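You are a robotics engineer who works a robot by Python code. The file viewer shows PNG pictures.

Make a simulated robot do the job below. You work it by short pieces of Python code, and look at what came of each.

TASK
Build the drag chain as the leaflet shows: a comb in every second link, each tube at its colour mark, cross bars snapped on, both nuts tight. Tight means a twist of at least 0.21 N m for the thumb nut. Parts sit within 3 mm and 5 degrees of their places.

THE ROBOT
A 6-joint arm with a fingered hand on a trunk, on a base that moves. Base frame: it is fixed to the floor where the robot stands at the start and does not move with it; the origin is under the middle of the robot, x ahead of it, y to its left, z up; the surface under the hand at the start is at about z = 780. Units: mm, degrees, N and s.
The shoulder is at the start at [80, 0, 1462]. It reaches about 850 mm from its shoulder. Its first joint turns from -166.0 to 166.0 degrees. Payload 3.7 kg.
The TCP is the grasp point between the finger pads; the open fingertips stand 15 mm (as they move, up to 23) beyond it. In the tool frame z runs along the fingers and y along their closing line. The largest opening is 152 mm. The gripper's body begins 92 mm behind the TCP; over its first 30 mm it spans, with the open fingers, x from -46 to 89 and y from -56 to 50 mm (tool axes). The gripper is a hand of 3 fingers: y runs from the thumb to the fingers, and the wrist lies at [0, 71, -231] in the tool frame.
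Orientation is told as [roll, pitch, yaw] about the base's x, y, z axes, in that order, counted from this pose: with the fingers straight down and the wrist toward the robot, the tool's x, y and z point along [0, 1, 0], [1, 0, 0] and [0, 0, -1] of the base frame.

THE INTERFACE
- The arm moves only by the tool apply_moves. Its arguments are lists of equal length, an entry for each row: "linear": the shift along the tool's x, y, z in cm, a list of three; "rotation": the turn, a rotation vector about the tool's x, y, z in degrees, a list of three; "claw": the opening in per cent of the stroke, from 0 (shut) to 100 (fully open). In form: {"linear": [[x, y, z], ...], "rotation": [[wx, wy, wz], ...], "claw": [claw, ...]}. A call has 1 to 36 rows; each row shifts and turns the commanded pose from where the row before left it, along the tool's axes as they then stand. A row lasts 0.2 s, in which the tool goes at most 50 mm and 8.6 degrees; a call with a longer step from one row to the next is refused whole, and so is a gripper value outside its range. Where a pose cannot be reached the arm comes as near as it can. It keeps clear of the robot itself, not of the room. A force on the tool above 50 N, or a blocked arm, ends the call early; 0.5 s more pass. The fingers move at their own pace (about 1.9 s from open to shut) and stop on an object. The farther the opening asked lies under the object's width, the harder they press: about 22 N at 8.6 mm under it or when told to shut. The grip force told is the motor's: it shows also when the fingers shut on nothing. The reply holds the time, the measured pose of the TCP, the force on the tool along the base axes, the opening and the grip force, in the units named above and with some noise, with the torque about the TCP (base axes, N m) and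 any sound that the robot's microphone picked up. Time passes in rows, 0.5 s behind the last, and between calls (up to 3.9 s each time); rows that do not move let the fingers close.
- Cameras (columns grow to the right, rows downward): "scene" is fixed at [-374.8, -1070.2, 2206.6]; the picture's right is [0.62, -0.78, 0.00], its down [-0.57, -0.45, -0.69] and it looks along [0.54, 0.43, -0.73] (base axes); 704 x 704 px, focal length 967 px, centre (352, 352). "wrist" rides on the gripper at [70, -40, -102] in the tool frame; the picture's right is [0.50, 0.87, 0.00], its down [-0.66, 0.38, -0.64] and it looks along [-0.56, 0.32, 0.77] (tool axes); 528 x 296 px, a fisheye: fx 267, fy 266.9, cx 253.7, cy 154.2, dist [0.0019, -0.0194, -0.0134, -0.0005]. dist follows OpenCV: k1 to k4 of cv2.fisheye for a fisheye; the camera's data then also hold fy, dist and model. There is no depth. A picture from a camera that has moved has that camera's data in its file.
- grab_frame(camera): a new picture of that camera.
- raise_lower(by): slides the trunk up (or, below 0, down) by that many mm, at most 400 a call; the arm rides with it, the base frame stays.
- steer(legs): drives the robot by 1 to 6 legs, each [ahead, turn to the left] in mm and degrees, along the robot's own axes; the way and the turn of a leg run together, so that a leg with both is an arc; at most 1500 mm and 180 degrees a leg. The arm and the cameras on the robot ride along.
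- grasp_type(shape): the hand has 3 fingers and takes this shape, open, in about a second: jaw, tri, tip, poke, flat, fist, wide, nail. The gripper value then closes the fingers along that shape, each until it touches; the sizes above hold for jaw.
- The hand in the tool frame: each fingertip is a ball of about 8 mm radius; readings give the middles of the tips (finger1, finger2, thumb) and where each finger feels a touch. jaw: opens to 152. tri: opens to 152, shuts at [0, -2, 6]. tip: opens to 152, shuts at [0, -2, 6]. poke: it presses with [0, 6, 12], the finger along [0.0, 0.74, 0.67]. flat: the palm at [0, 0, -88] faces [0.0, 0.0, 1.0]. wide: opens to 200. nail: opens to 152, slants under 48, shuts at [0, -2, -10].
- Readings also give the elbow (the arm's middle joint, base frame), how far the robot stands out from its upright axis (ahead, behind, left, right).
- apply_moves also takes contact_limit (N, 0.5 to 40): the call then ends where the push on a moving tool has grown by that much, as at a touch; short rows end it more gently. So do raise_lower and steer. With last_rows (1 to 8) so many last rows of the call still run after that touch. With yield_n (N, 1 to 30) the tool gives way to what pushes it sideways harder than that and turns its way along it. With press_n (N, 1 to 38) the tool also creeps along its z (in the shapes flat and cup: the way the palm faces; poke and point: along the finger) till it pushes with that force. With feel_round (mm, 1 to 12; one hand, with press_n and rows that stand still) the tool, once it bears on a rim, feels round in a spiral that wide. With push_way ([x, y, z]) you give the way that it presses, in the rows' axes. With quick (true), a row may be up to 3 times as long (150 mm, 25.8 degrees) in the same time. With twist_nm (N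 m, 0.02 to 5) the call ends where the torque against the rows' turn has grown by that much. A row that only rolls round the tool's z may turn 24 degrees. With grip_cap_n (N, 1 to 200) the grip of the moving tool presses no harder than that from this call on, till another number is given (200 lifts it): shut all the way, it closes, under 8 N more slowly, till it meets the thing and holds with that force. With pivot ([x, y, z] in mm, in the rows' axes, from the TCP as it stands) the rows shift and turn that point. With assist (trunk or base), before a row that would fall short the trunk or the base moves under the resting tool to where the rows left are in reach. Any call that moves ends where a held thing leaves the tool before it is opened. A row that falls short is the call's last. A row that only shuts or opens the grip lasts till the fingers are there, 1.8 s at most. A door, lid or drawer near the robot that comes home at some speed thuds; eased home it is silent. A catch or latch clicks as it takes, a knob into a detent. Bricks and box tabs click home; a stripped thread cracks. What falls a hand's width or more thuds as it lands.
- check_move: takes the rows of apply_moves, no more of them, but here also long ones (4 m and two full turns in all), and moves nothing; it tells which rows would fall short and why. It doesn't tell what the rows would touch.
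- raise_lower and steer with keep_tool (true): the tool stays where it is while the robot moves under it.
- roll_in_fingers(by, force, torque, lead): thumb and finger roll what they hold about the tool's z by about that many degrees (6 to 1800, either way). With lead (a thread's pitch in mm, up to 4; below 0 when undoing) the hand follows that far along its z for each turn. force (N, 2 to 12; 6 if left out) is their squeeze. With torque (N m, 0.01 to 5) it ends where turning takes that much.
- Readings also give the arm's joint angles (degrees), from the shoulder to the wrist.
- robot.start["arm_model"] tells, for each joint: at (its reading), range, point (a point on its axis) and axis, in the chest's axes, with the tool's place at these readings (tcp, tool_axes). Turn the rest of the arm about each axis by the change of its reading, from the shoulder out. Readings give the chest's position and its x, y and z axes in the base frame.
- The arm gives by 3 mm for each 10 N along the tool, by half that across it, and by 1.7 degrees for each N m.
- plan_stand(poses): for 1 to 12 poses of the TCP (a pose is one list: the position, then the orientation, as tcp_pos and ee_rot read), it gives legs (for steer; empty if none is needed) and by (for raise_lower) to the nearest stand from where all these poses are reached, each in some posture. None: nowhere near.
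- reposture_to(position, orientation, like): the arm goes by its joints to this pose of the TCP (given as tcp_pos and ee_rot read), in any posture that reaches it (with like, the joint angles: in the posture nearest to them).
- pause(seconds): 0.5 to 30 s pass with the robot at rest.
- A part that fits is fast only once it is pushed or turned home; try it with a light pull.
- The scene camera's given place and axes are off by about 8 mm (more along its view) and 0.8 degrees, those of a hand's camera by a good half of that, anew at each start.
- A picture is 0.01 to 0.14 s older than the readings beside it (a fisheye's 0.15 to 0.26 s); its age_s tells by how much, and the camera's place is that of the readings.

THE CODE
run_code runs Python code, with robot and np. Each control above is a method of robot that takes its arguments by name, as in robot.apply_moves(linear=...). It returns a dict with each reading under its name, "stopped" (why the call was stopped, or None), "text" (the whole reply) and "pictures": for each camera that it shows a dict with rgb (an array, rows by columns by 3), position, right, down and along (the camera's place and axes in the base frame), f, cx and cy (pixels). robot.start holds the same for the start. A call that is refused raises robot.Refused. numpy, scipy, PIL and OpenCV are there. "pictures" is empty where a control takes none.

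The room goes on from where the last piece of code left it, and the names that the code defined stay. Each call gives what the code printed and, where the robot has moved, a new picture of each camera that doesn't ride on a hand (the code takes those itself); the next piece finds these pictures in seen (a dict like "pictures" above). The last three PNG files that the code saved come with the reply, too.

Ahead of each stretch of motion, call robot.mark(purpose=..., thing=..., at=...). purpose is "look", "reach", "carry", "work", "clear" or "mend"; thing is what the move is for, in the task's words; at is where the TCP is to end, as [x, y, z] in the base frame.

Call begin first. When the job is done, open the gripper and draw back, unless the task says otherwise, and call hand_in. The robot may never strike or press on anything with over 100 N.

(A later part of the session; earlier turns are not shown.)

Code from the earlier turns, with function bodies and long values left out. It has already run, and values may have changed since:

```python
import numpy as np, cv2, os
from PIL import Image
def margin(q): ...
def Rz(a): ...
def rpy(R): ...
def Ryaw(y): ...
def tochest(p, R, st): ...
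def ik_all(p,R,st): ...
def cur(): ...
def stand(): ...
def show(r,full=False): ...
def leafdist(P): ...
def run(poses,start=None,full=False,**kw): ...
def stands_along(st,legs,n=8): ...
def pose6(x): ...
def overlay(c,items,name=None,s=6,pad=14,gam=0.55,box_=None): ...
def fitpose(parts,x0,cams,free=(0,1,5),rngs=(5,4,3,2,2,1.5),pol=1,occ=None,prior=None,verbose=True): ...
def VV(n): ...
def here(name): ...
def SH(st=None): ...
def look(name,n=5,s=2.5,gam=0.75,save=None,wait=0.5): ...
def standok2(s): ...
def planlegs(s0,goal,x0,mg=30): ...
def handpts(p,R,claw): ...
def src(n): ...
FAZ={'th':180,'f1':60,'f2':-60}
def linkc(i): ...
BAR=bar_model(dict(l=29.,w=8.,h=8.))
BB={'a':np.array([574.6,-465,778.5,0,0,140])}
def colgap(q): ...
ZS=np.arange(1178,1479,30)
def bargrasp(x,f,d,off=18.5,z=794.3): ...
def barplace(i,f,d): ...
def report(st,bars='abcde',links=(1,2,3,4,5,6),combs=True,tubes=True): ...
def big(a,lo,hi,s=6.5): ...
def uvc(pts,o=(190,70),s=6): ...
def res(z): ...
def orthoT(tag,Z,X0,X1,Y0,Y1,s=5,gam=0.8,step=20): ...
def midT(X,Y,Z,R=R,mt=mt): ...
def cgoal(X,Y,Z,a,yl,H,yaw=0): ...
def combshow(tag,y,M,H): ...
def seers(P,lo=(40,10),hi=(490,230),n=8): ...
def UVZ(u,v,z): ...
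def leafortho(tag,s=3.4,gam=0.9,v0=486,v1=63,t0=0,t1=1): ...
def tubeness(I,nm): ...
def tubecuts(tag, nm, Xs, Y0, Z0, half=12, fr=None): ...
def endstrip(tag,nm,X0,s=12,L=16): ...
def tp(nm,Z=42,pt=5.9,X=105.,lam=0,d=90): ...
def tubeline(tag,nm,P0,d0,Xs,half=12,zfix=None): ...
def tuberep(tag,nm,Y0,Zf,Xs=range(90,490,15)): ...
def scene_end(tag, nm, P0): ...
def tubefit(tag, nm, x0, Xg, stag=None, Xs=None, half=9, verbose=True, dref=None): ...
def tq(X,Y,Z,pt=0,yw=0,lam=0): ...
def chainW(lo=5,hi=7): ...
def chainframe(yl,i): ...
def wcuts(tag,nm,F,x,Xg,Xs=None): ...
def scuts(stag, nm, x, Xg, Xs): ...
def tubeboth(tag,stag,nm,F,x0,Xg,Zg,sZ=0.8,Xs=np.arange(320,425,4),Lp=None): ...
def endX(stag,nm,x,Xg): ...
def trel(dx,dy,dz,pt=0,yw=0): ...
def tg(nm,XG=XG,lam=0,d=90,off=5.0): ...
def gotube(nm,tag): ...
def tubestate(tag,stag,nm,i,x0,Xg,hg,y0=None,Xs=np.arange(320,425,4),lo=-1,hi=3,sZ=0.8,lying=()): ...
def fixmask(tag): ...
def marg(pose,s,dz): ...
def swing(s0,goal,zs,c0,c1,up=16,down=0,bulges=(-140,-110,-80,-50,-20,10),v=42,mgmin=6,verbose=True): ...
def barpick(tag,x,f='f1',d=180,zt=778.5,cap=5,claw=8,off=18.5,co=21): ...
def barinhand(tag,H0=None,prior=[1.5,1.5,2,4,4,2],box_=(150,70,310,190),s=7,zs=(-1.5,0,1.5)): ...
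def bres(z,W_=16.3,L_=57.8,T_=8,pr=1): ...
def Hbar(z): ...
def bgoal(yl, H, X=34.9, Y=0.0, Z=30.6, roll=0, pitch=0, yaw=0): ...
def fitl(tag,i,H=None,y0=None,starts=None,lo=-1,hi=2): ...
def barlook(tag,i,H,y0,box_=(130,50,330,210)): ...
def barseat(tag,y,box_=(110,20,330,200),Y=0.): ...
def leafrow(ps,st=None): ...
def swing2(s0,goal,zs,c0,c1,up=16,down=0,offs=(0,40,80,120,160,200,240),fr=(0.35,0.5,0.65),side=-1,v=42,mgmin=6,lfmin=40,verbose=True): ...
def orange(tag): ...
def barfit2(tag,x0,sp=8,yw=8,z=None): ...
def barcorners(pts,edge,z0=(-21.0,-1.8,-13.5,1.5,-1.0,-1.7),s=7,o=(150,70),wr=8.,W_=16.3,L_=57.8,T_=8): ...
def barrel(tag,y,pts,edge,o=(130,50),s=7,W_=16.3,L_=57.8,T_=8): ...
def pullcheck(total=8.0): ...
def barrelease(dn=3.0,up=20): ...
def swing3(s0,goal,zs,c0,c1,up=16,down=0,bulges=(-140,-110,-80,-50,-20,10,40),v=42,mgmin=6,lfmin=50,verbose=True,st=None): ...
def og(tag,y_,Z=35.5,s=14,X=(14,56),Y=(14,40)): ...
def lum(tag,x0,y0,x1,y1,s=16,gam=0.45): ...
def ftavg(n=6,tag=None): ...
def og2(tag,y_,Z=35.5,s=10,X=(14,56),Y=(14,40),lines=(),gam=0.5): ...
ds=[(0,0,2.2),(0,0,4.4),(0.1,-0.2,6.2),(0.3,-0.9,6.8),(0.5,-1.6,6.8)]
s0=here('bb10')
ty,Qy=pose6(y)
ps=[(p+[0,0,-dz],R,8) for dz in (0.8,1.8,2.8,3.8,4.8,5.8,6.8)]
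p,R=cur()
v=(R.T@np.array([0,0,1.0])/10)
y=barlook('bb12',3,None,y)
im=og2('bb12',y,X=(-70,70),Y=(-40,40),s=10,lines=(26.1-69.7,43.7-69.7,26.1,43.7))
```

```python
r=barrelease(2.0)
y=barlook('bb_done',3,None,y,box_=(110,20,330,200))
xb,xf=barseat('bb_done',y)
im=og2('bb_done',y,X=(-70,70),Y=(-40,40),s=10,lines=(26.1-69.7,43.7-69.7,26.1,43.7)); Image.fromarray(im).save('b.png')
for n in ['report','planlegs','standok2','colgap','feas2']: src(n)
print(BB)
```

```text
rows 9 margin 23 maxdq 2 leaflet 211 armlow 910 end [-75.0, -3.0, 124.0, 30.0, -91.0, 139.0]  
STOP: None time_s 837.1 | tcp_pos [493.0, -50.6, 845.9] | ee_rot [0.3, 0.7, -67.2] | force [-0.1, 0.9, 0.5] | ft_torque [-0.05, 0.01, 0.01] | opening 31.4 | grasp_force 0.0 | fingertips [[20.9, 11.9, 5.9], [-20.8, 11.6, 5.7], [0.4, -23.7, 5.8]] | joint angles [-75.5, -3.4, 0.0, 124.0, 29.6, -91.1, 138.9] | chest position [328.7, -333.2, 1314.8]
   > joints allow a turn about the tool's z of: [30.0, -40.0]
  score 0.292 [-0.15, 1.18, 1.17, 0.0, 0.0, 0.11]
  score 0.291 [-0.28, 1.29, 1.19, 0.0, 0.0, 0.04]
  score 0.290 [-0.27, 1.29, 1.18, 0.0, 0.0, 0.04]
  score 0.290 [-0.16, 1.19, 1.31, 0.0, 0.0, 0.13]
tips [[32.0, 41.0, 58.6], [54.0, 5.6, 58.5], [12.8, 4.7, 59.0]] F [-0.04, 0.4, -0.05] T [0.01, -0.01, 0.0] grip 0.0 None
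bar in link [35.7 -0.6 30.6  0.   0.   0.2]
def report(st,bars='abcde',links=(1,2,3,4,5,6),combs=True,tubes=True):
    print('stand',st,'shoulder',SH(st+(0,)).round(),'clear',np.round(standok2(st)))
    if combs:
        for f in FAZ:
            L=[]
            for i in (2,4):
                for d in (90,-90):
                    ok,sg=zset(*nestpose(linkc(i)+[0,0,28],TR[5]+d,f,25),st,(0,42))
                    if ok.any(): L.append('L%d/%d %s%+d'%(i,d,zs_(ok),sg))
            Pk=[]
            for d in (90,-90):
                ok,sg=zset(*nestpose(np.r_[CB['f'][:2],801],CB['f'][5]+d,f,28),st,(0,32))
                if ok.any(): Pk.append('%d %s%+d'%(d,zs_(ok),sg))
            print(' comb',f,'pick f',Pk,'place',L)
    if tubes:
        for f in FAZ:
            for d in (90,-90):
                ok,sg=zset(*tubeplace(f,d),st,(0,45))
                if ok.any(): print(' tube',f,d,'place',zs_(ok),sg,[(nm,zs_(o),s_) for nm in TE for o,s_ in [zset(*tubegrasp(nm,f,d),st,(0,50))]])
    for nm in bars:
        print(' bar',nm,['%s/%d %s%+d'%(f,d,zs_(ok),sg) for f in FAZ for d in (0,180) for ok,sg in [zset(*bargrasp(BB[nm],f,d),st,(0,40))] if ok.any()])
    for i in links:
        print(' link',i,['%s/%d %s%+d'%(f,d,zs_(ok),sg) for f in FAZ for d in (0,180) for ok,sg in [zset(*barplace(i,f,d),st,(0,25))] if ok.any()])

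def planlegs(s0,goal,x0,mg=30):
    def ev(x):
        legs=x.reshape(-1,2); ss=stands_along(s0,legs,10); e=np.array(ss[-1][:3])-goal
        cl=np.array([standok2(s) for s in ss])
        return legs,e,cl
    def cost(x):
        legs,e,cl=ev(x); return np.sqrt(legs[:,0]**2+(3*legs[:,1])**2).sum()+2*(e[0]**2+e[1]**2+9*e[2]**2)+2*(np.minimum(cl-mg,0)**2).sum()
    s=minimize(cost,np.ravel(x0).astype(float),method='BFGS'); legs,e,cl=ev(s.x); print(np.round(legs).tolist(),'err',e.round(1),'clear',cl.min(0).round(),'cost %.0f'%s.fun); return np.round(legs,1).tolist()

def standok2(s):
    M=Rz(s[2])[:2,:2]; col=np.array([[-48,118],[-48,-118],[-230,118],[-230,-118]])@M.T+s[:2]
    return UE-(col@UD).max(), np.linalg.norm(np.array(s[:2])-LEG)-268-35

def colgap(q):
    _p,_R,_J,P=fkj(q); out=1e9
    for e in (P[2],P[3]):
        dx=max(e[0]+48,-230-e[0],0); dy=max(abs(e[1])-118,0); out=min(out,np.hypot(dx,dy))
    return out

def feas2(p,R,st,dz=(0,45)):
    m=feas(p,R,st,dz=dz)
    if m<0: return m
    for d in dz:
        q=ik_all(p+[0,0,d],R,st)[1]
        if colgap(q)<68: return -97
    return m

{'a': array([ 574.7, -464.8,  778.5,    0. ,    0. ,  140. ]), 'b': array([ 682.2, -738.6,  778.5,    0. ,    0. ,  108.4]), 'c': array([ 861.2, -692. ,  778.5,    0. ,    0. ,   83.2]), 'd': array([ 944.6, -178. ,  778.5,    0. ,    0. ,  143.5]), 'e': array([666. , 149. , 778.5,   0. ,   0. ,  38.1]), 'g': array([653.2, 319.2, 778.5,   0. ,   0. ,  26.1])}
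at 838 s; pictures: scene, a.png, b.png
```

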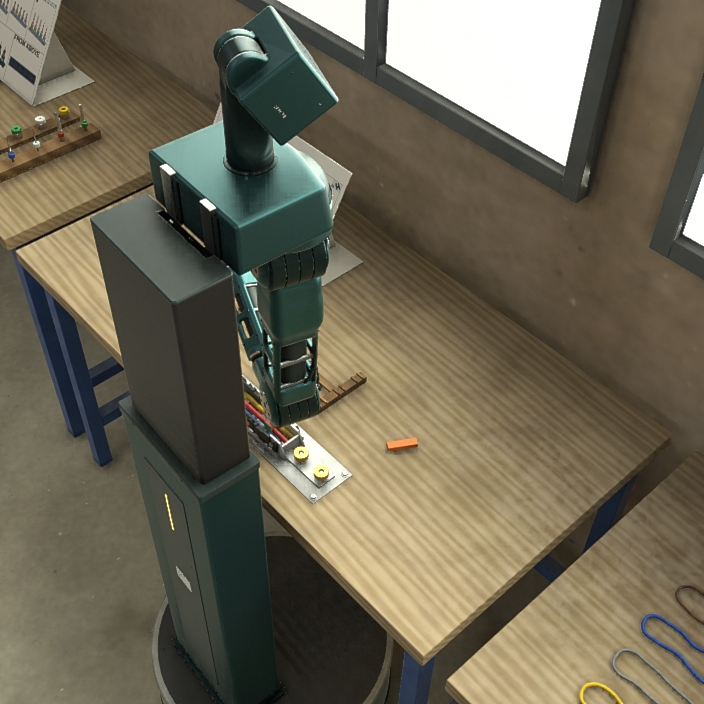

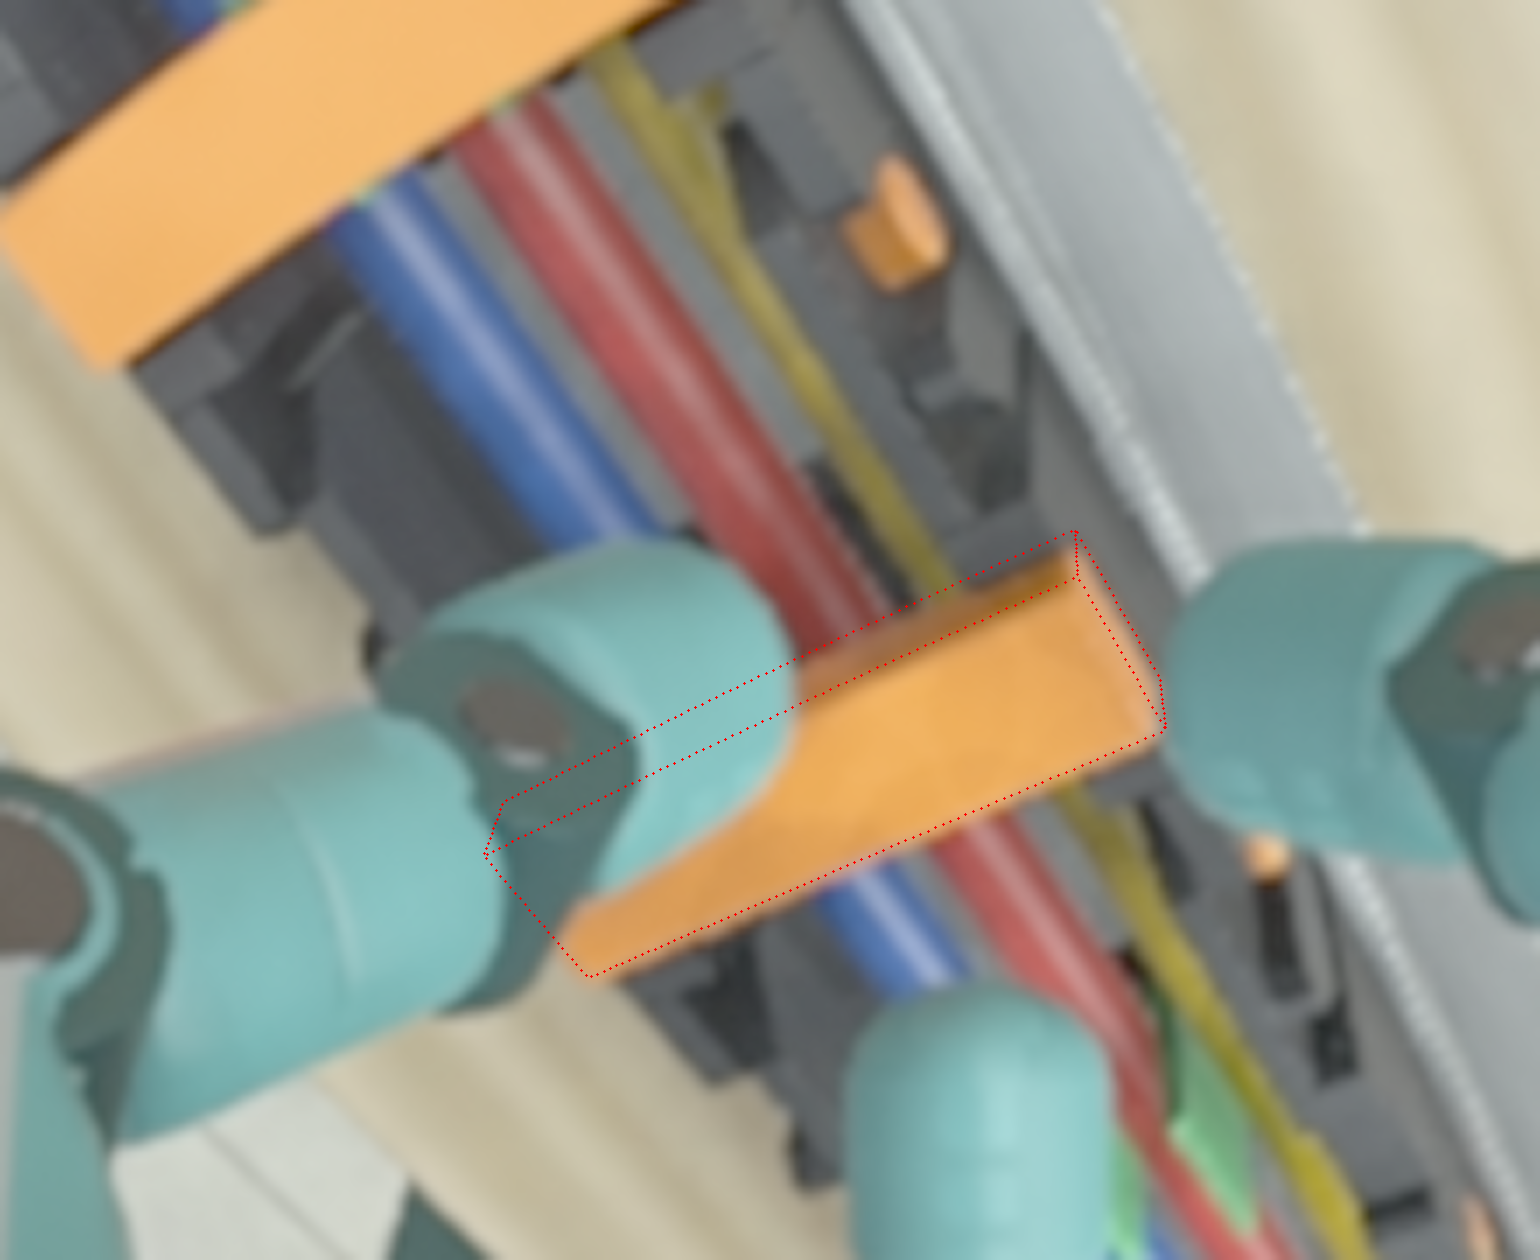

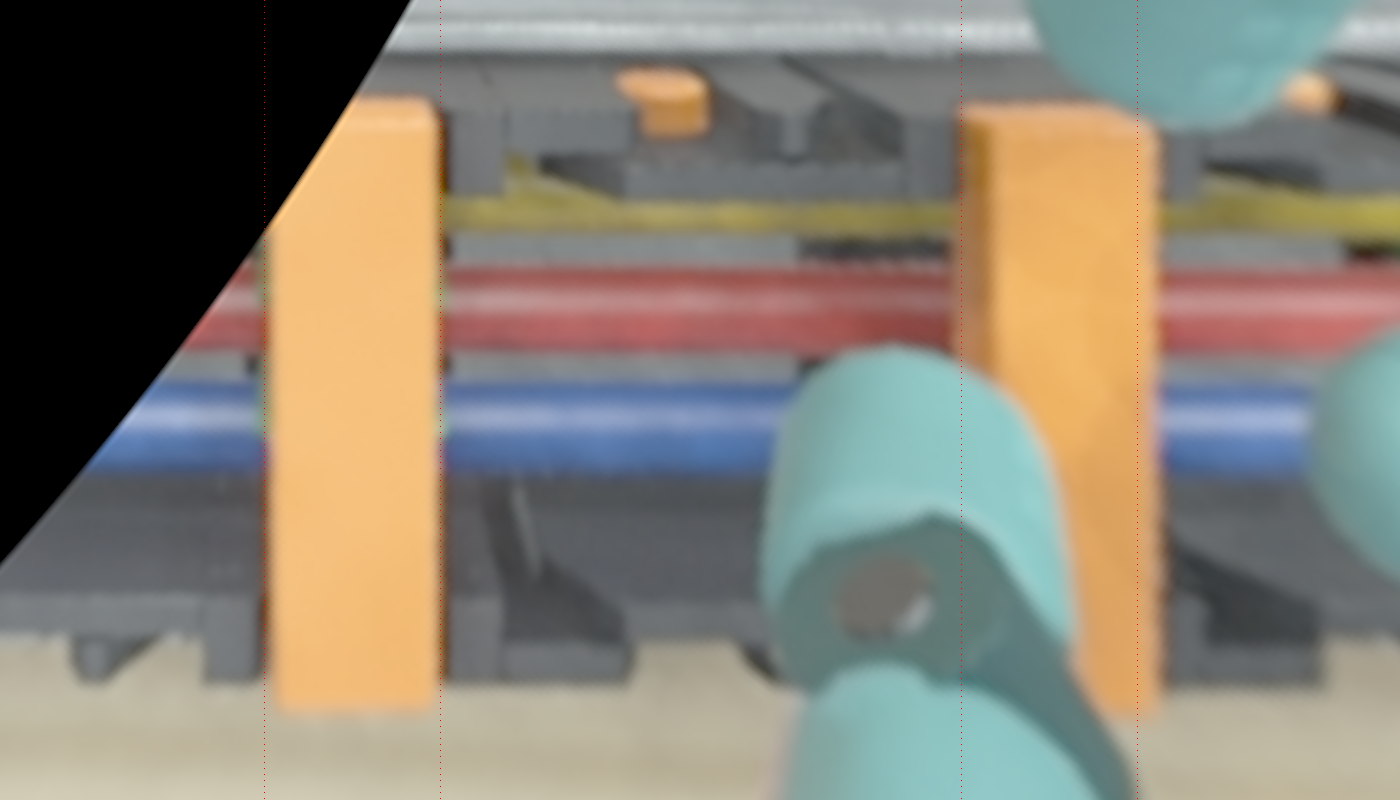

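```python
st=stand(); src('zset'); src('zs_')
report(tuple(st[:3]),bars='aeg',links=(4,5,6),combs=False,tubes=False)
report((204,-56,-7.8),bars='aeg',links=(4,5,6),combs=False,tubes=False)
print([linkc(i).round() for i in (4,5,6)], FAZ)
```

```text
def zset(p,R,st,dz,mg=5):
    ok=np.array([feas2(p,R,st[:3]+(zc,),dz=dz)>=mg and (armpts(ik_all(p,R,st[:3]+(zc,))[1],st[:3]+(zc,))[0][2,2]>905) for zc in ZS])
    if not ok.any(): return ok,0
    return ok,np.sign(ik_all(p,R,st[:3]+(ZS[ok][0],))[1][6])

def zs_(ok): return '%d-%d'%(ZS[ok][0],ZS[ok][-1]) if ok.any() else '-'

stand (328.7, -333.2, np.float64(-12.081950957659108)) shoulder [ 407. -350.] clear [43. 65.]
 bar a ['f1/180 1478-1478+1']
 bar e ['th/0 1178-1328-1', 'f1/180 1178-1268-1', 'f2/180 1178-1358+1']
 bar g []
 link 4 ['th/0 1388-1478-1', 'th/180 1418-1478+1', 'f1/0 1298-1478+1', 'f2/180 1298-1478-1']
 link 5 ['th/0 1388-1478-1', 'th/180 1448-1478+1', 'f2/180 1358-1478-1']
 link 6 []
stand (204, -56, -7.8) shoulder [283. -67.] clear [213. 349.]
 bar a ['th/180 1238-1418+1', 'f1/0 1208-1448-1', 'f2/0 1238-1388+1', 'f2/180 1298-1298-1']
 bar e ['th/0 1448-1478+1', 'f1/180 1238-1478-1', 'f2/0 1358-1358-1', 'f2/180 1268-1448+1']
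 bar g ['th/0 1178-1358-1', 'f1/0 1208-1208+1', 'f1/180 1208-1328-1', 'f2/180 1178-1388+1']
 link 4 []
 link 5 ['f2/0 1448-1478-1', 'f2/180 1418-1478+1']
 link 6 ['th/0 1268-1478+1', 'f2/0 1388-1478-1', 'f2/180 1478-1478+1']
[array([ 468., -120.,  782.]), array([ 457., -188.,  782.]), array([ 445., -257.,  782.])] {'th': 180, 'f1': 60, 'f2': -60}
at 838 s; pictures: none, as the robot has not moved
```

```python
import time, itertools
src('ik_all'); print(ZS)
t0=time.time()
for i in range(200): ik_all(*barplace(4,'f1',0),(204,-56,-7.8,1400))
print((time.time()-t0)/200)
```

```text
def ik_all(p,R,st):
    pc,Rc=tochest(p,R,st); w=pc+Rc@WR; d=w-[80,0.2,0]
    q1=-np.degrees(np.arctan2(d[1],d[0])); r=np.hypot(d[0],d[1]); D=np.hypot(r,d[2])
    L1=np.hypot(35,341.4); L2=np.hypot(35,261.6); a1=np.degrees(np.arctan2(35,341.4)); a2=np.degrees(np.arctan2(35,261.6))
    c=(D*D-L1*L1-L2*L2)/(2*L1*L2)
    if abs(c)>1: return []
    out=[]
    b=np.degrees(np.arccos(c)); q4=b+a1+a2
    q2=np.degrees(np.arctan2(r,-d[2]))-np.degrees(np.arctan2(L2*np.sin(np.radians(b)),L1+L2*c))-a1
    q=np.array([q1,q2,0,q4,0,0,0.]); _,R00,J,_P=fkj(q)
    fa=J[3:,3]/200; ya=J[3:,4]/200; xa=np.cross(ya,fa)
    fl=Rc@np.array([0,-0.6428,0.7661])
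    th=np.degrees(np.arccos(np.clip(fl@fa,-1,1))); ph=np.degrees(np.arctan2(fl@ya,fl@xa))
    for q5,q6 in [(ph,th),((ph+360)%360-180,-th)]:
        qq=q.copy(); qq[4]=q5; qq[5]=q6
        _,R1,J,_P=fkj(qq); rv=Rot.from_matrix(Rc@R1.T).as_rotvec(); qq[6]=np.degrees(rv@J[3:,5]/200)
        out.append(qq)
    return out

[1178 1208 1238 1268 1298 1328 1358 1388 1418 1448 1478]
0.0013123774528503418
at 838 s; pictures: none, as the robot has not moved
```

```python
from scipy.interpolate import RegularGridInterpolator as RGI
rr=np.arange(120,741,20.); hh=np.arange(330,711,20.); yy=np.arange(-180,181,5.)
TM_=np.full((len(rr),len(hh),len(yy)),-60.); SG_=np.zeros_like(TM_); EL_=np.zeros_like(TM_); EZ_=np.zeros_like(TM_); Q4_=np.zeros_like(TM_)
t0=time.time()
for a,r_ in enumerate(rr):
    for b,h_ in enumerate(hh):
        for c_,w_ in enumerate(yy):
            if abs(w_)<40: continue
            s=ik_all(np.array([80+r_,0,1300-h_]),Ryaw(w_),(0,0,0,1300))
            if not s: continue
            q=s[1]; TM_[a,b,c_]=margin(q); SG_[a,b,c_]=np.sign(q[6]); Q4_[a,b,c_]=q[3]
print(time.time()-t0)
for h_ in (450,550,650):
    b=int(np.argmin(abs(hh-h_))); print('h',h_)
    for a in range(0,len(rr),3):
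        print('%4d'%rr[a],''.join('.' if m<5 else ('+' if s>0 else '-') for m,s in zip(TM_[a,b],SG_[a,b])))
```

```text
25.78293228149414
h 450
 120 .........................................................................
 180 .........................................................................
 240 ...++++++++++...............................................----------...
 300 ...+++++++++++.............................................-----------...
 360 ...++++++++++++...........................................------------...
 420 ...++++++++++++++.......................................--------------...
 480 ...++++++++++++++++...................................----------------...
 540 ...+++++++++++++++++++.............................-------------------...
 600 ..++++++++++.................................................----------..
 660 .........................................................................
 720 .........................................................................
h 550
 120 .++++++++++++++++.......................................----------------.
 180 ..++++++++++++++++.....................................----------------..
 240 ..++++++++++++++++.....................................----------------..
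 300 ..+++++++++++++++++...................................-----------------..
 360 ..+++++++++++++++++++...............................-------------------..
 420 ..+++++++++++++++++++++...........................---------------------..
 480 ..++++++++++++++++++++++.........................----------------------..
 540 ..++++++++++++.............................................------------..
 600 .........................................................................
 660 .........................................................................
 720 .........................................................................
h 650
 120 .++++++++++++++++++++++++.......................------------------------.
 180 .++++++++++++++++++++++++.......................------------------------.
 240 ..++++++++++++++++++++++++.....................------------------------..
 300 ..++++++++++++++++++++++++++.................--------------------------..
 360 ..+++++++++++++++++++++++++++...............---------------------------..
 420 ..+++++++++++++++++++...............................-------------------..
 480 ..+++++++++...................................................---------..
 540 .........................................................................
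 600 .........................................................................
 660 .........................................................................
 720 .........................................................................
at 838 s; pictures: none, as the robot has not moved
```

```python
Mi=RGI((rr,hh,yy),TM_,bounds_error=False,fill_value=-60)
def yawof(R): return rpy(R)[2]
OB={}
for n in 'aeg':
    for f in FAZ:
        for d in (0,180): P=bargrasp(BB[n],f,d); OB[n,f,d]=(P[0],yawof(P[1]),30)
for i in (4,5,6):
    for f in FAZ:
        for d in (0,180): P=barplace(i,f,d); OB[i,f,d]=(P[0]-[0,0,4],yawof(P[1]),25)
sx=np.arange(150,421,15.); sy=np.arange(-330,301,15.); zt=np.arange(1230,1479,15.)
SX,SY,ZT=np.meshgrid(sx,sy,zt,indexing='ij'); MG={}; SD={}
for k,(p_,w_,dz) in OB.items():
    r_=np.hypot(p_[0]-SX,p_[1]-SY); rel_=(w_-np.degrees(np.arctan2(p_[1]-SY,p_[0]-SX))+180)%360-180
    MG[k]=np.minimum(Mi(np.stack([r_,ZT-p_[2],rel_],-1)),Mi(np.stack([r_,ZT-p_[2]-dz,rel_],-1))); SD[k]=-np.sign(rel_)
def best(o,f,sd): return np.maximum(*[np.where(SD[o,f,d]==sd,MG[o,f,d],-60) for d in (0,180)])
for sd in (1,-1):
  for fs in (('f1',),('f1','th'),('f1','th','f2')):
    tot=np.full(SX.shape,-60.)
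    for perm in itertools.permutations((4,5,6)):
        m=np.min([np.max([np.minimum(best(n,f,sd),best(i,f,sd)) for f in fs],0) for n,i in zip('aeg',perm)],0); tot=np.maximum(tot,m)
    print('side',sd,fs,'max',tot.max().round(1),'n',(tot>=6).sum())
    if (tot>=6).any():
        t2=tot.max(2)
        for a in range(len(sx)-1,-1,-1):
            if (t2[a]>=6).any(): print('%4d'%sx[a],''.join('.' if m<6 else str(min(9,int(m/3))) for m in t2[a]))
print('sy',sy[0],sy[-1])
```

```text
side 1 ('f1',) max -60.0 n 0
side 1 ('f1', 'th') max 10.3 n 19
 420 .......................222.................
 405 .......................232.................
 390 ......................2232.................
 375 ......................2....................
side 1 ('f1', 'th', 'f2') max 10.3 n 49
 420 .......................222.................
 405 .......................232.................
 390 ......................2232.................
 375 ......................2....................
 330 ....................2......................
 315 ....................2......................
 300 ...................22......................
 285 ...............2...23......................
 270 ..................22.......................
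 255 ..................222......................
 240 ..................232......................
 225 ...................2.......................
side -1 ('f1',) max 15.4 n 120
 315 .................32........................
 300 .................232.......................
 285 ..................3322.....................
 270 ..................34332....................
 255 .................224432....................
 240 ..................234432...................
 225 ...................34432...................
 210 ...................235432..................
 195 ....................23422..................
 180 .....................222...................
side -1 ('f1', 'th') max 15.4 n 121
 330 ..............2............................
 315 .................32........................
 300 .................232.......................
 285 ..................3322.....................
 270 ..................34332....................
 255 .................224432....................
 240 ..................234432...................
 225 ...................34432...................
 210 ...................235432..................
 195 ....................23422..................
 180 .....................222...................
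side -1 ('f1', 'th', 'f2') max 16.2 n 169
 345 ...................222.....................
 330 ..............2..2.2342....................
 315 .................3234533...................
 300 .................2324533...................
 285 ..................3334322..................
 270 ..................343332...................
 255 .................2244322...................
 240 ..................234432...................
 225 ...................34432...................
 210 ...................235432..................
 195 ....................23422..................
 180 .....................222...................
sy -330.0 300.0
at 838 s; pictures: none, as the robot has not moved
```

```python
def detail(a,b,c_,sd,fs):
    out=[]
    for o in list('aeg')+[4,5,6]:
        out.append('%s:'%o+','.join('%s/%d=%.0f'%(f,d,MG[o,f,d][a,b,c_]) for f in fs for d in (0,180) if SD[o,f,d][a,b,c_]==sd and MG[o,f,d][a,b,c_]>=3))
    return ' '.join(out)
for sd,fs in ((-1,('f1',)),(1,('f1','th','f2'))):
    tot=np.full(SX.shape,-60.)
    for perm in itertools.permutations((4,5,6)):
        m=np.min([np.max([np.minimum(best(n,f,sd),best(i,f,sd)) for f in fs],0) for n,i in zip('aeg',perm)],0); tot=np.maximum(tot,m)
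    idx=np.dstack(np.unravel_index(np.argsort(-tot.ravel()),tot.shape))[0][:14]
    for a,b,c_ in idx: print(sd,sx[a],sy[b],zt[c_],'m %.0f'%tot[a,b,c_],detail(a,b,c_,sd,fs))
```

```text
-1 210.0 -15.0 1320.0 m 15 a:f1/0=31 e:f1/180=36 g:f1/180=30 4:f1/180=16 5:f1/180=18 6:f1/180=15
-1 240.0 -30.0 1335.0 m 14 a:f1/0=45 e:f1/180=36 g:f1/180=24 4:f1/180=14 5:f1/180=16 6:f1/180=15
-1 225.0 -15.0 1335.0 m 14 a:f1/0=22 e:f1/180=37 g:f1/180=21 4:f1/180=17 5:f1/180=19 6:f1/180=14
-1 225.0 -30.0 1320.0 m 14 a:f1/0=43 e:f1/180=35 g:f1/180=28 4:f1/180=14 5:f1/180=15 6:f1/180=16
-1 210.0 -15.0 1305.0 m 14 a:f1/0=40 e:f1/180=34 g:f1/180=30 4:f1/180=14 5:f1/180=16 6:f1/180=14
-1 225.0 -15.0 1320.0 m 13 a:f1/0=40 e:f1/180=35 g:f1/180=30 4:f1/180=14 5:f1/180=16 6:f1/180=13
-1 195.0 0.0 1290.0 m 13 a:f1/0=21 e:f1/180=32 g:f1/180=29 4:f1/180=14 5:f1/180=17 6:f1/180=13
-1 240.0 -15.0 1350.0 m 13 a:f1/0=31 e:f1/180=38 g:f1/180=21 4:f1/180=18 5:f1/180=19 6:f1/180=13
-1 255.0 -30.0 1350.0 m 13 a:f1/0=46 e:f1/180=37 g:f1/180=17 4:f1/180=15 5:f1/180=17 6:f1/180=13
-1 270.0 -45.0 1350.0 m 13 a:f1/0=44 e:f1/180=35 g:f1/180=16 4:f1/180=13 5:f1/180=14 6:f1/180=13
-1 210.0 0.0 1305.0 m 13 a:f1/0=28 e:f1/180=33 g:f1/180=29 4:f1/180=14 5:f1/180=17 6:f1/180=13
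-1 255.0 -45.0 1335.0 m 12 a:f1/0=42 e:f1/180=34 g:f1/180=24 4:f1/180=12 5:f1/180=13 6:f1/180=14
-1 240.0 -15.0 1335.0 m 12 a:f1/0=41 e:f1/180=36 g:f1/180=30 4:f1/180=15 5:f1/180=17 6:f1/180=12
-1 255.0 -30.0 1335.0 m 12 a:f1/0=44 e:f1/180=34 g:f1/180=29 4:f1/180=13 5:f1/180=14 6:f1/180=12
1 405.0 30.0 1380.0 m 10 a:th/180=32 e:th/0=10,f2/180=16 g:f1/0=11,f2/180=37 4:th/0=18 5:f1/180=11,th/0=18 6:f1/180=14,th/0=16
1 390.0 30.0 1380.0 m 10 a:th/180=16 e:th/0=12,f2/180=16 g:f1/0=11,f2/180=39 4:th/0=18 5:f1/180=5,th/0=21 6:f1/180=10,th/0=18
1 240.0 -45.0 1365.0 m 9 a:th/180=9 e:th/0=10,f2/180=26 g:f2/180=35 4:th/0=3,f2/180=11 5:th/0=21 6:th/0=30
1 285.0 -30.0 1395.0 m 9 a:th/180=13 e:th/0=10,f2/180=27 g:f2/180=47 4:th/0=17,f2/180=9 5:th/0=27 6:th/0=34
1 420.0 30.0 1380.0 m 9 a:th/180=34 e:th/0=9,f2/180=17 g:f1/0=11,f2/180=35 4:f1/180=11,th/0=18 5:f1/180=16,th/0=16 6:f1/180=18,th/0=15
1 270.0 -45.0 1395.0 m 9 a:th/180=15 e:th/0=9,f2/180=29 g:f2/180=36 4:th/0=9,f2/180=13 5:th/0=27 6:th/0=33
1 255.0 -45.0 1365.0 m 9 a:th/180=11,f2/0=4 e:th/0=9,f2/180=25 g:f2/180=44 4:th/0=5,f2/180=10 5:th/0=22 6:th/0=29
1 240.0 -45.0 1350.0 m 8 a:th/180=8,f2/0=23 e:th/0=9,f2/180=23 g:f2/180=43 4:f2/180=9 5:th/0=19 6:th/0=28
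1 390.0 30.0 1365.0 m 8 a:th/180=33 e:th/0=11,f2/180=14 g:f1/0=8,f2/180=37 4:th/0=15 5:f1/180=4,th/0=18 6:f1/180=9,th/0=16
1 390.0 15.0 1380.0 m 8 a:th/180=34 e:th/0=8,f2/180=18 g:f1/0=13,f2/180=37 4:th/0=17 5:f1/180=4,th/0=21 6:f1/180=10,th/0=18
1 285.0 -45.0 1410.0 m 8 a:th/180=12 e:th/0=8,f2/180=31 g:f2/180=36 4:th/0=12,f2/180=14 5:th/0=29,f2/180=3 6:th/0=35
1 405.0 30.0 1365.0 m 8 a:th/180=35 e:th/0=10,f2/180=14 g:f1/0=8,f2/180=35 4:th/0=15 5:f1/180=10,th/0=16 6:f1/180=13,th/0=14
1 390.0 15.0 1395.0 m 8 a:th/180=8 e:th/0=9,f2/180=21 g:f1/0=16,f2/180=39 4:th/0=20 5:f1/180=4,th/0=24 6:f1/180=11,th/0=21
1 420.0 30.0 1365.0 m 8 a:th/180=37 e:th/0=8,f2/180=14 g:f1/0=8,f2/180=34 4:f1/180=9,th/0=15 5:f1/180=15,th/0=13 6:f1/180=17,th/0=12
at 838 s; pictures: none, as the robot has not moved
```

```python
sd=1
for fs in (('th',),('f2',),('f1','th'),('th','f2'),('f1','th','f2')):
    tot=np.full(SX.shape[:2],-60.)
    for perm in itertools.permutations((4,5,6)):
        m=np.min([np.max([np.minimum(best(n,f,sd),best(i,f,sd)) for f in fs],0).max(2) for n,i in zip('aeg',perm)],0); tot=np.maximum(tot,m)
    print(fs,tot.max().round(1))
    if (tot>=6).any():
        print('     '+''.join('|' if v==0 else ' ' for v in sy))
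        for a in range(len(sx)-1,-1,-1):
            if (tot[a]>=6).any(): print('%4d'%sx[a],''.join('.' if m<6 else str(min(9,int(m/3))) for m in tot[a]))
```

```text
('th',) -60.0
('f2',) 10.1
                           |                    
 315 ............23222..........................
 300 .............32322.........................
 285 .............23222.........................
 270 ..............322..........................
 255 ..............222..........................
 240 ..............22.2.........................
 225 ...............2.2.........................
('f1', 'th') 16.7
                           |                    
 420 .....................3234532...............
 405 ....................33235543...............
 390 ......................344432...............
 375 ......................222332...............
 360 ...........................2...............
('th', 'f2') 16.7
                           |                    
 360 .....................22....................
 345 ....................23322..................
 330 ............32.433223433222................
 315 ............2345443334433322...............
 300 .............334544344444322...............
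 285 .............23444444444343................
 270 ..............333444444443.................
 255 ..............222333443443.................
 240 ..............22222333333..................
 225 ...............222.222332..................
 210 .................2...222...................
 195 ......................2....................
('f1', 'th', 'f2') 16.7
                           |                    
 420 .....................3234532...............
 405 ....................33235543...............
 390 ......................344432...............
 375 ......................222332...............
 360 .....................22....2...............
 345 ....................23322..................
 330 ............32.433223433222................
 315 ............2345443334433322...............
 300 .............334544344444322...............
 285 .............23444444444343................
 270 ..............333444444443.................
 255 ..............222333443443.................
 240 ..............22222333333..................
 225 ...............222.222332..................
 210 .................2...222...................
 195 ......................2....................
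at 838 s; pictures: none, as the robot has not moved
```

```python
def table(x,y_,sd=1):
    a=int(np.argmin(abs(sx-x))); b=int(np.argmin(abs(sy-y_))); print('shoulder',sx[a],sy[b]); print(' '*12+' '.join('%4d'%z for z in zt))
    for k in MG:
        if SD[k][a,b,0]==sd and MG[k][a,b].max()>=4: print('%-12s'%('%s %s/%d'%k)+' '.join('%4d'%m if m>=2 else '   .' for m in MG[k][a,b]))
for P in ((315,-105),(300,-90),(300,-60),(285,-30)): table(*P)
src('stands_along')
```

```text
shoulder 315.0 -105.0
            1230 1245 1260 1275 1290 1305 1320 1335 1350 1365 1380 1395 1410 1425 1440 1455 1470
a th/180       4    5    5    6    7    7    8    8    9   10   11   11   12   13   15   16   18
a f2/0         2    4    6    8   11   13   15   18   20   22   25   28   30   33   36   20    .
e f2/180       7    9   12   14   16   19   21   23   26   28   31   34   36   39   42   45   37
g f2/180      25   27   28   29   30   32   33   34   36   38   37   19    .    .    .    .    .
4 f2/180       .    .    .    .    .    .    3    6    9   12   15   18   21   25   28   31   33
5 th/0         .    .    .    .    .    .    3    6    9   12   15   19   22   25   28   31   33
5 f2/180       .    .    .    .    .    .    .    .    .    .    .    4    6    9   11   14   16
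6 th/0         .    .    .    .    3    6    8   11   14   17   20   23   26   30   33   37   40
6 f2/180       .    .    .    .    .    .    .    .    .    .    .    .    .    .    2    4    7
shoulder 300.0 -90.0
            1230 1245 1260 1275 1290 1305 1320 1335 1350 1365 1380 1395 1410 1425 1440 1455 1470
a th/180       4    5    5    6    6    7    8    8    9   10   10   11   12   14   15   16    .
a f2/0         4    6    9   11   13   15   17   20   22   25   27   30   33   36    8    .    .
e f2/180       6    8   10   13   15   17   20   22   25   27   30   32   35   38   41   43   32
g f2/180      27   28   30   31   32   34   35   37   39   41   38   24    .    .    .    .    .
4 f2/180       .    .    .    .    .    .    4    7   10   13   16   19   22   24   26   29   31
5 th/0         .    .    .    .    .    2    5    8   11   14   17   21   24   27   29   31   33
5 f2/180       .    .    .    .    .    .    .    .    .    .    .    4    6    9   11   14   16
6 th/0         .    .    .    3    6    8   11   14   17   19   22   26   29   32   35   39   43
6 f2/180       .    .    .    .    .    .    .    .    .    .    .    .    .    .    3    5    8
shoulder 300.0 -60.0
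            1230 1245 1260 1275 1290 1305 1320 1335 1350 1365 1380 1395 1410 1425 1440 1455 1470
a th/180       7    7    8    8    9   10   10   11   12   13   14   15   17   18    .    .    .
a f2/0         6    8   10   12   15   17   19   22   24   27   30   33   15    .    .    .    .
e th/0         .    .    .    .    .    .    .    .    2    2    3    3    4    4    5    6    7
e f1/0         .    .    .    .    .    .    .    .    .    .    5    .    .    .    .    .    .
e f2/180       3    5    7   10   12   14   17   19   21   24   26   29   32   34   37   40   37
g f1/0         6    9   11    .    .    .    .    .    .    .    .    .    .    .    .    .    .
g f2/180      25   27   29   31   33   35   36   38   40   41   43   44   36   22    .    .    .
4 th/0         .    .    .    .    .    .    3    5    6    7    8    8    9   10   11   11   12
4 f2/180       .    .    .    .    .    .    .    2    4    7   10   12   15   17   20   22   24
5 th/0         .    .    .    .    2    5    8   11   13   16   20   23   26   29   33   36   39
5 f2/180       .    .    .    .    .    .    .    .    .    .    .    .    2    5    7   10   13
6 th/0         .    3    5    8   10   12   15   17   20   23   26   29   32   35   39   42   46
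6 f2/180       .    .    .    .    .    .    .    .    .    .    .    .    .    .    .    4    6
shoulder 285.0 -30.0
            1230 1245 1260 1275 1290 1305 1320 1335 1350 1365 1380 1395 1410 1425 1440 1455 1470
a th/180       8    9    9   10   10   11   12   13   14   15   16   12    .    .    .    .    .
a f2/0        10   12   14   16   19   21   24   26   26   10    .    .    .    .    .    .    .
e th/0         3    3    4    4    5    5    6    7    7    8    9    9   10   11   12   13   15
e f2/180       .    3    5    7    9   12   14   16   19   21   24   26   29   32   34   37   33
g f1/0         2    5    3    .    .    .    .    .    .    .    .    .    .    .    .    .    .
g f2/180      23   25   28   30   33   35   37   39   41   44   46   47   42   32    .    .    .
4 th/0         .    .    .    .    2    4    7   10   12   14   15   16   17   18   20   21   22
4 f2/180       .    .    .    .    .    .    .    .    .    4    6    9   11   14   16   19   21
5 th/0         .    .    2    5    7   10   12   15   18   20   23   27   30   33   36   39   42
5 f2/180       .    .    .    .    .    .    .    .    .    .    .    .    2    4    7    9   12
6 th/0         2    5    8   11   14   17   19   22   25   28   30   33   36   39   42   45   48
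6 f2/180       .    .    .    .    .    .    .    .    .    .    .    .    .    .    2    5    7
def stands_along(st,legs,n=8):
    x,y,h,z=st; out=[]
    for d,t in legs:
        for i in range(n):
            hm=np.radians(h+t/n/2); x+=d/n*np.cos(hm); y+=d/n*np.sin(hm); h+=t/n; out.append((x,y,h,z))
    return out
at 838 s; pictures: none, as the robot has not moved
```

```python
def chkstand(x,y_,h,plan):
    bx,by=np.array([x,y_])-80*Rz(h)[:2,0]; out=[]
    for k,z in plan:
        p_,w_,dz=OB[k]; L=[]
        for d in (0,dz):
            s=ik_all(p_+[0,0,d],Ryaw(w_),(bx,by,h,z))
            L.append((margin(s[1]),colgap(s[1])) if s else (-99,-99))
        L=np.min(L,0); out.append('%s %2.0f/%3.0f'%(k[0],L[0],L[1]))
    return (bx,by,h),out
plan=[(('g','f2',180),1380),((4,'f2',180),1380),(('e','f2',180),1430),((5,'f2',180),1430),(('a','f2',0),1430),((6,'f2',180),1475),(('a','th',180),1430),((6,'th',0),1430)]
for h in range(-70,91,10):
    s_,o=chkstand(308,-95,h,plan); print(h,np.round(s_[:2]),np.round(standok2(s_)),' | '.join(o))
```

```text
-70 [281. -20.] [ 20. 378.] g 42/ 78 | 4 16/  8 | e 40/118 | 5 10/ 35 | a 36/300 | 6  9/ 96 | a 15/274 | 6 33/ 42
-60 [268. -26.] [ 50. 372.] g 42/108 | 4 16/  0 | e 40/141 | 5 10/ 33 | a 36/301 | 6  9/ 96 | a 15/278 | 6 33/ 41
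-50 [257. -34.] [ 80. 365.] g 42/138 | 4 16/  0 | e 40/163 | 5 10/ 35 | a 36/296 | 6  9/ 98 | a 15/277 | 6 33/ 42
-40 [247. -44.] [110. 356.] g 42/168 | 4 16/  0 | e 40/184 | 5 10/ 39 | a 36/286 | 6  9/100 | a 15/272 | 6 33/ 46
-30 [239. -55.] [138. 345.] g 42/197 | 4 16/  0 | e 40/204 | 5 10/ 46 | a 36/271 | 6  9/104 | a 15/263 | 6 33/ 53
-20 [233. -68.] [164. 333.] g 42/224 | 4 16/  0 | e 40/221 | 5 10/ 55 | a 36/253 | 6  9/108 | a 15/249 | 6 33/ 62
-10 [229. -81.] [186. 321.] g 42/250 | 4 16/  5 | e 40/236 | 5 10/ 67 | a 36/231 | 6  9/112 | a 15/232 | 6 33/ 73
0 [228. -95.] [167. 307.] g 42/274 | 4 16/ 18 | e 40/247 | 5 10/ 80 | a 36/207 | 6  9/118 | a 15/212 | 6 33/ 86
10 [ 229. -109.] [141. 293.] g 42/296 | 4 16/ 35 | e 40/255 | 5 10/ 95 | a 36/182 | 6  9/123 | a 15/190 | 6 33/ 99
20 [ 233. -122.] [113. 279.] g 42/314 | 4 16/ 54 | e 40/259 | 5 10/111 | a 36/156 | 6  9/127 | a 15/167 | 6 33/114
30 [ 239. -135.] [ 84. 266.] g 42/327 | 4 16/ 77 | e 40/259 | 5 10/127 | a 36/128 | 6  9/118 | a 15/142 | 6 33/128
40 [ 247. -146.] [ 54. 254.] g 42/334 | 4 16/101 | e 40/255 | 5 10/130 | a 36/100 | 6  9/110 | a 15/117 | 6 33/128
50 [ 257. -156.] [ 23. 243.] g 42/335 | 4 16/126 | e 40/247 | 5 10/131 | a 36/ 70 | 6  9/102 | a 15/ 91 | 6 33/129
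60 [ 268. -164.] [ -6. 234.] g 42/329 | 4 16/135 | e 40/235 | 5 10/133 | a 36/ 40 | 6  9/ 95 | a 15/ 63 | 6 33/129
70 [ 281. -170.] [-33. 227.] g 42/318 | 4 16/144 | e 40/221 | 5 10/134 | a 30/ 10 | 6  9/ 89 | a 15/ 35 | 6 33/129
80 [ 294. -174.] [-57. 223.] g 42/300 | 4 16/152 | e 40/203 | 5 10/135 | a 20/  0 | 6  9/ 84 | a 15/ 11 | 6 23/129
90 [ 308. -175.] [-107.  222.] g 42/279 | 4 16/160 | e 40/183 | 5 10/136 | a 10/  0 | 6  3/ 80 | a 15/  0 | 6 13/129
at 838 s; pictures: none, as the robot has not moved
```

```python
st=stand()
for h in (30,35,40):
    goal_=np.r_[np.array([308,-95.])-80*Rz(h)[:2,0],h]
    for x0 in ([[-300,20],[330,25]],[[-250,-10],[300,55]],[[-250,50],[300,0]]):
        legs=planlegs(st,goal_,x0,mg=32)
```

```text
[[-322.0, -92.0], [100.0, 134.0]] err [-0.5 -0.6 -0. ] clear [55. 73.] cost 838
[[-322.0, -92.0], [100.0, 134.0]] err [-0.5 -0.6 -0. ] clear [55. 73.] cost 838
[[-322.0, -92.0], [100.0, 134.0]] err [-0.5 -0.6 -0. ] clear [55. 73.] cost 838
[[-344.0, -80.0], [151.0, 127.0]] err [-0.5 -0.7  0. ] clear [60. 73.] cost 832
[[-344.0, -80.0], [151.0, 127.0]] err [-0.5 -0.7  0. ] clear [60. 73.] cost 832
[[-344.0, -80.0], [151.0, 127.0]] err [-0.5 -0.7  0. ] clear [60. 73.] cost 832
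[[-365.0, -63.0], [211.0, 115.0]] err [-0.4 -0.8  0.1] clear [54. 74.] cost 817
[[-365.0, -63.0], [211.0, 115.0]] err [-0.4 -0.8  0.1] clear [54. 74.] cost 817
[[-365.0, -63.0], [211.0, 115.0]] err [-0.4 -0.8  0.1] clear [54. 74.] cost 817
at 838 s; pictures: none, as the robot has not moved
```

```python
h=38; goal_=np.r_[np.array([308,-95.])-80*Rz(h)[:2,0],h]
legs=planlegs(st,goal_,[[-350,-70],[180,120]],mg=32)
# sweep of the hand during the drive
p,R=cur(); pc,Rc=tochest(p,R,st); mn=1e9; tr=[]
for s_ in stands_along((st[0],st[1],st[2],1380),legs,12):
    Rw=Rz(s_[2])@Rc; pw=Rz(s_[2])@pc+[s_[0],s_[1],s_[3]]; Hh,rh=handpts(pw,Rw,21); mn=min(mn,(leafdist(Hh)-rh).min()); tr.append(pw.round().tolist())
print(mn,tr[::3])
G=bargrasp(BB['g'],'f2',180)
robot.mark(purpose='reach',thing='cross bar',at=G[0].round(1).tolist())
r=show(robot.raise_lower(by=1380-st[3]))
r=show(robot.steer(legs=legs))
print(stand(),SH(),standok2(stand()))
```

```text
[[-357.0, -71.0], [186.0, 121.0]] err [-0.4 -0.7  0. ] clear [60. 74.] cost 825
254.65800690772977 [[492.0, -61.0, 911.0], [484.0, -92.0, 911.0], [467.0, -119.0, 911.0], [443.0, -140.0, 911.0], [433.0, -107.0, 911.0], [416.0, 20.0, 911.0], [337.0, 120.0, 911.0], [218.0, 167.0, 911.0]]
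STOP: None time_s 839.0 | tcp_pos [493.8, -51.2, 911.5] | ee_rot [0.4, 0.6, -67.5] | force [-0.1, 0.4, 1.1] | ft_torque [-0.01, -0.03, 0.02] | opening 31.4 | grasp_force 0.1 | fingertips [[20.9, 11.9, 5.9], [-20.8, 11.6, 5.7], [0.4, -23.7, 5.8]] | joint angles [-75.6, -3.5, 0.0, 123.9, 29.3, -90.8, 139.2] | chest position [327.7, -331.6, 1381.1]
STOP: None time_s 847.7 | tcp_pos [144.7, 164.1, 911.7] | ee_rot [0.4, 0.6, -19.0] | force [-0.1, -0.3, 0.1] | ft_torque [-0.03, -0.01, 0.01] | opening 31.4 | grasp_force 0.1 | fingertips [[20.9, 11.9, 5.9], [-20.8, 11.6, 5.7], [0.4, -23.7, 5.8]] | joint angles [-75.6, -3.6, 0.0, 124.0, 29.2, -90.8, 139.2] | chest position [244.5, -146.9, 1381.5]
   > cut short: leg 1, 2
(244.5, -146.9, np.float64(36.411541187843596), 1381.5) [308.9 -99.4] (np.float64(62.897196672450946), np.float64(253.39901150163814))
at 848 s; pictures: scene
```

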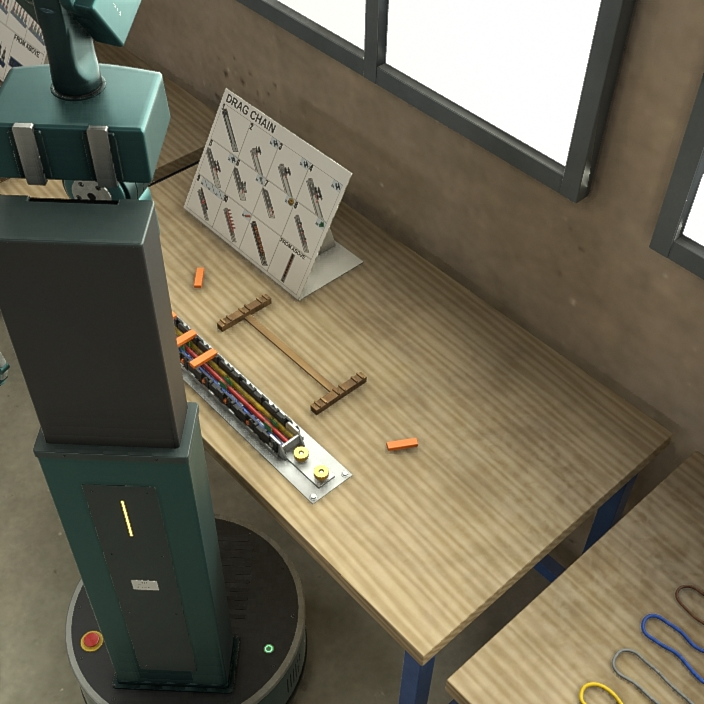

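```python
s0=cur(); print(G[0],rpy(G[1]))
ps=swing3(s0,(G[0]+[0,0,30],G[1]),[900,885,868,852,838],21,21,up=0,bulges=(-90,-60,-30,0))
print([p_.round().tolist() for p_,R_,c_ in ps])
```

```text
[636.6 311.1 794.3] [  0.    0.  -93.9]
-90 rows 14 len 508 margin 23 col 126 leaf 139
-60 rows 14 len 513 margin 23 col 132 leaf 139
-30 rows 15 len 526 margin 24 col 133 leaf 139
0 rows 15 len 545 margin 24 col 134 leaf 139
best True -90
rows 14 margin 23 maxdq 11 leaflet 139 armlow 976 end [-10.0, 32.0, 53.0, 30.0, -56.0, 130.0]  
[[160.0, 169.0, 909.0], [197.0, 181.0, 901.0], [234.0, 192.0, 893.0], [270.0, 205.0, 883.0], [307.0, 219.0, 874.0], [345.0, 236.0, 865.0], [382.0, 252.0, 857.0], [420.0, 267.0, 851.0], [459.0, 280.0, 845.0], [498.0, 292.0, 840.0], [538.0, 300.0, 835.0], [579.0, 305.0, 830.0], [620.0, 309.0, 826.0], [637.0, 311.0, 824.0]]
at 848 s; pictures: none, as the robot has not moved
```

```python
r=run(ps,start=s0)
c=look('bg1'); xb=barfit2('bg1',BB['g'],sp=8,yw=6)
xz=fitpose(BAR,xb,[VV('bg1')],free=(0,1,2,5),rngs=(3,2),pol=0,verbose=False); print(xb.round(1),xz.round(1),here('bg1')[0])
overlay(VV('bg1'),[(BAR,pose6(xb))],'a.png',s=6,box_=(150,0,360,190))
```

```text
STOP: None time_s 851.0 | tcp_pos [635.1, 311.9, 824.9] | ee_rot [0.1, 0.1, -93.9] | force [0.6, 0.2, -0.1] | ft_torque [-0.02, -0.04, 0.0] | opening 31.7 | grasp_force 0.1 | fingertips [[20.9, 11.9, 5.9], [-20.8, 11.6, 5.7], [0.4, -23.7, 5.8]] | joint angles [-10.2, 31.9, 0.0, 53.8, 29.5, -56.5, 130.4] | chest position [244.2, -147.1, 1381.5]
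   > joints allow a turn about the tool's z of: [30.0, -40.0]
  0.73 [648.3 316.1 778.5  25.4]
  0.73 [648.3 316.1 778.5  25.4]
  0.73 [648.3 316.1 778.5  25.4]
  0.73 [648.3 316.1 778.5  25.4]
[648.3 316.1 778.5   0.    0.   25.4] [649.  316.5 781.1   0.    0.   25.3] [636.1 311.4 825.4]
at 852 s; pictures: scene, a.png
```

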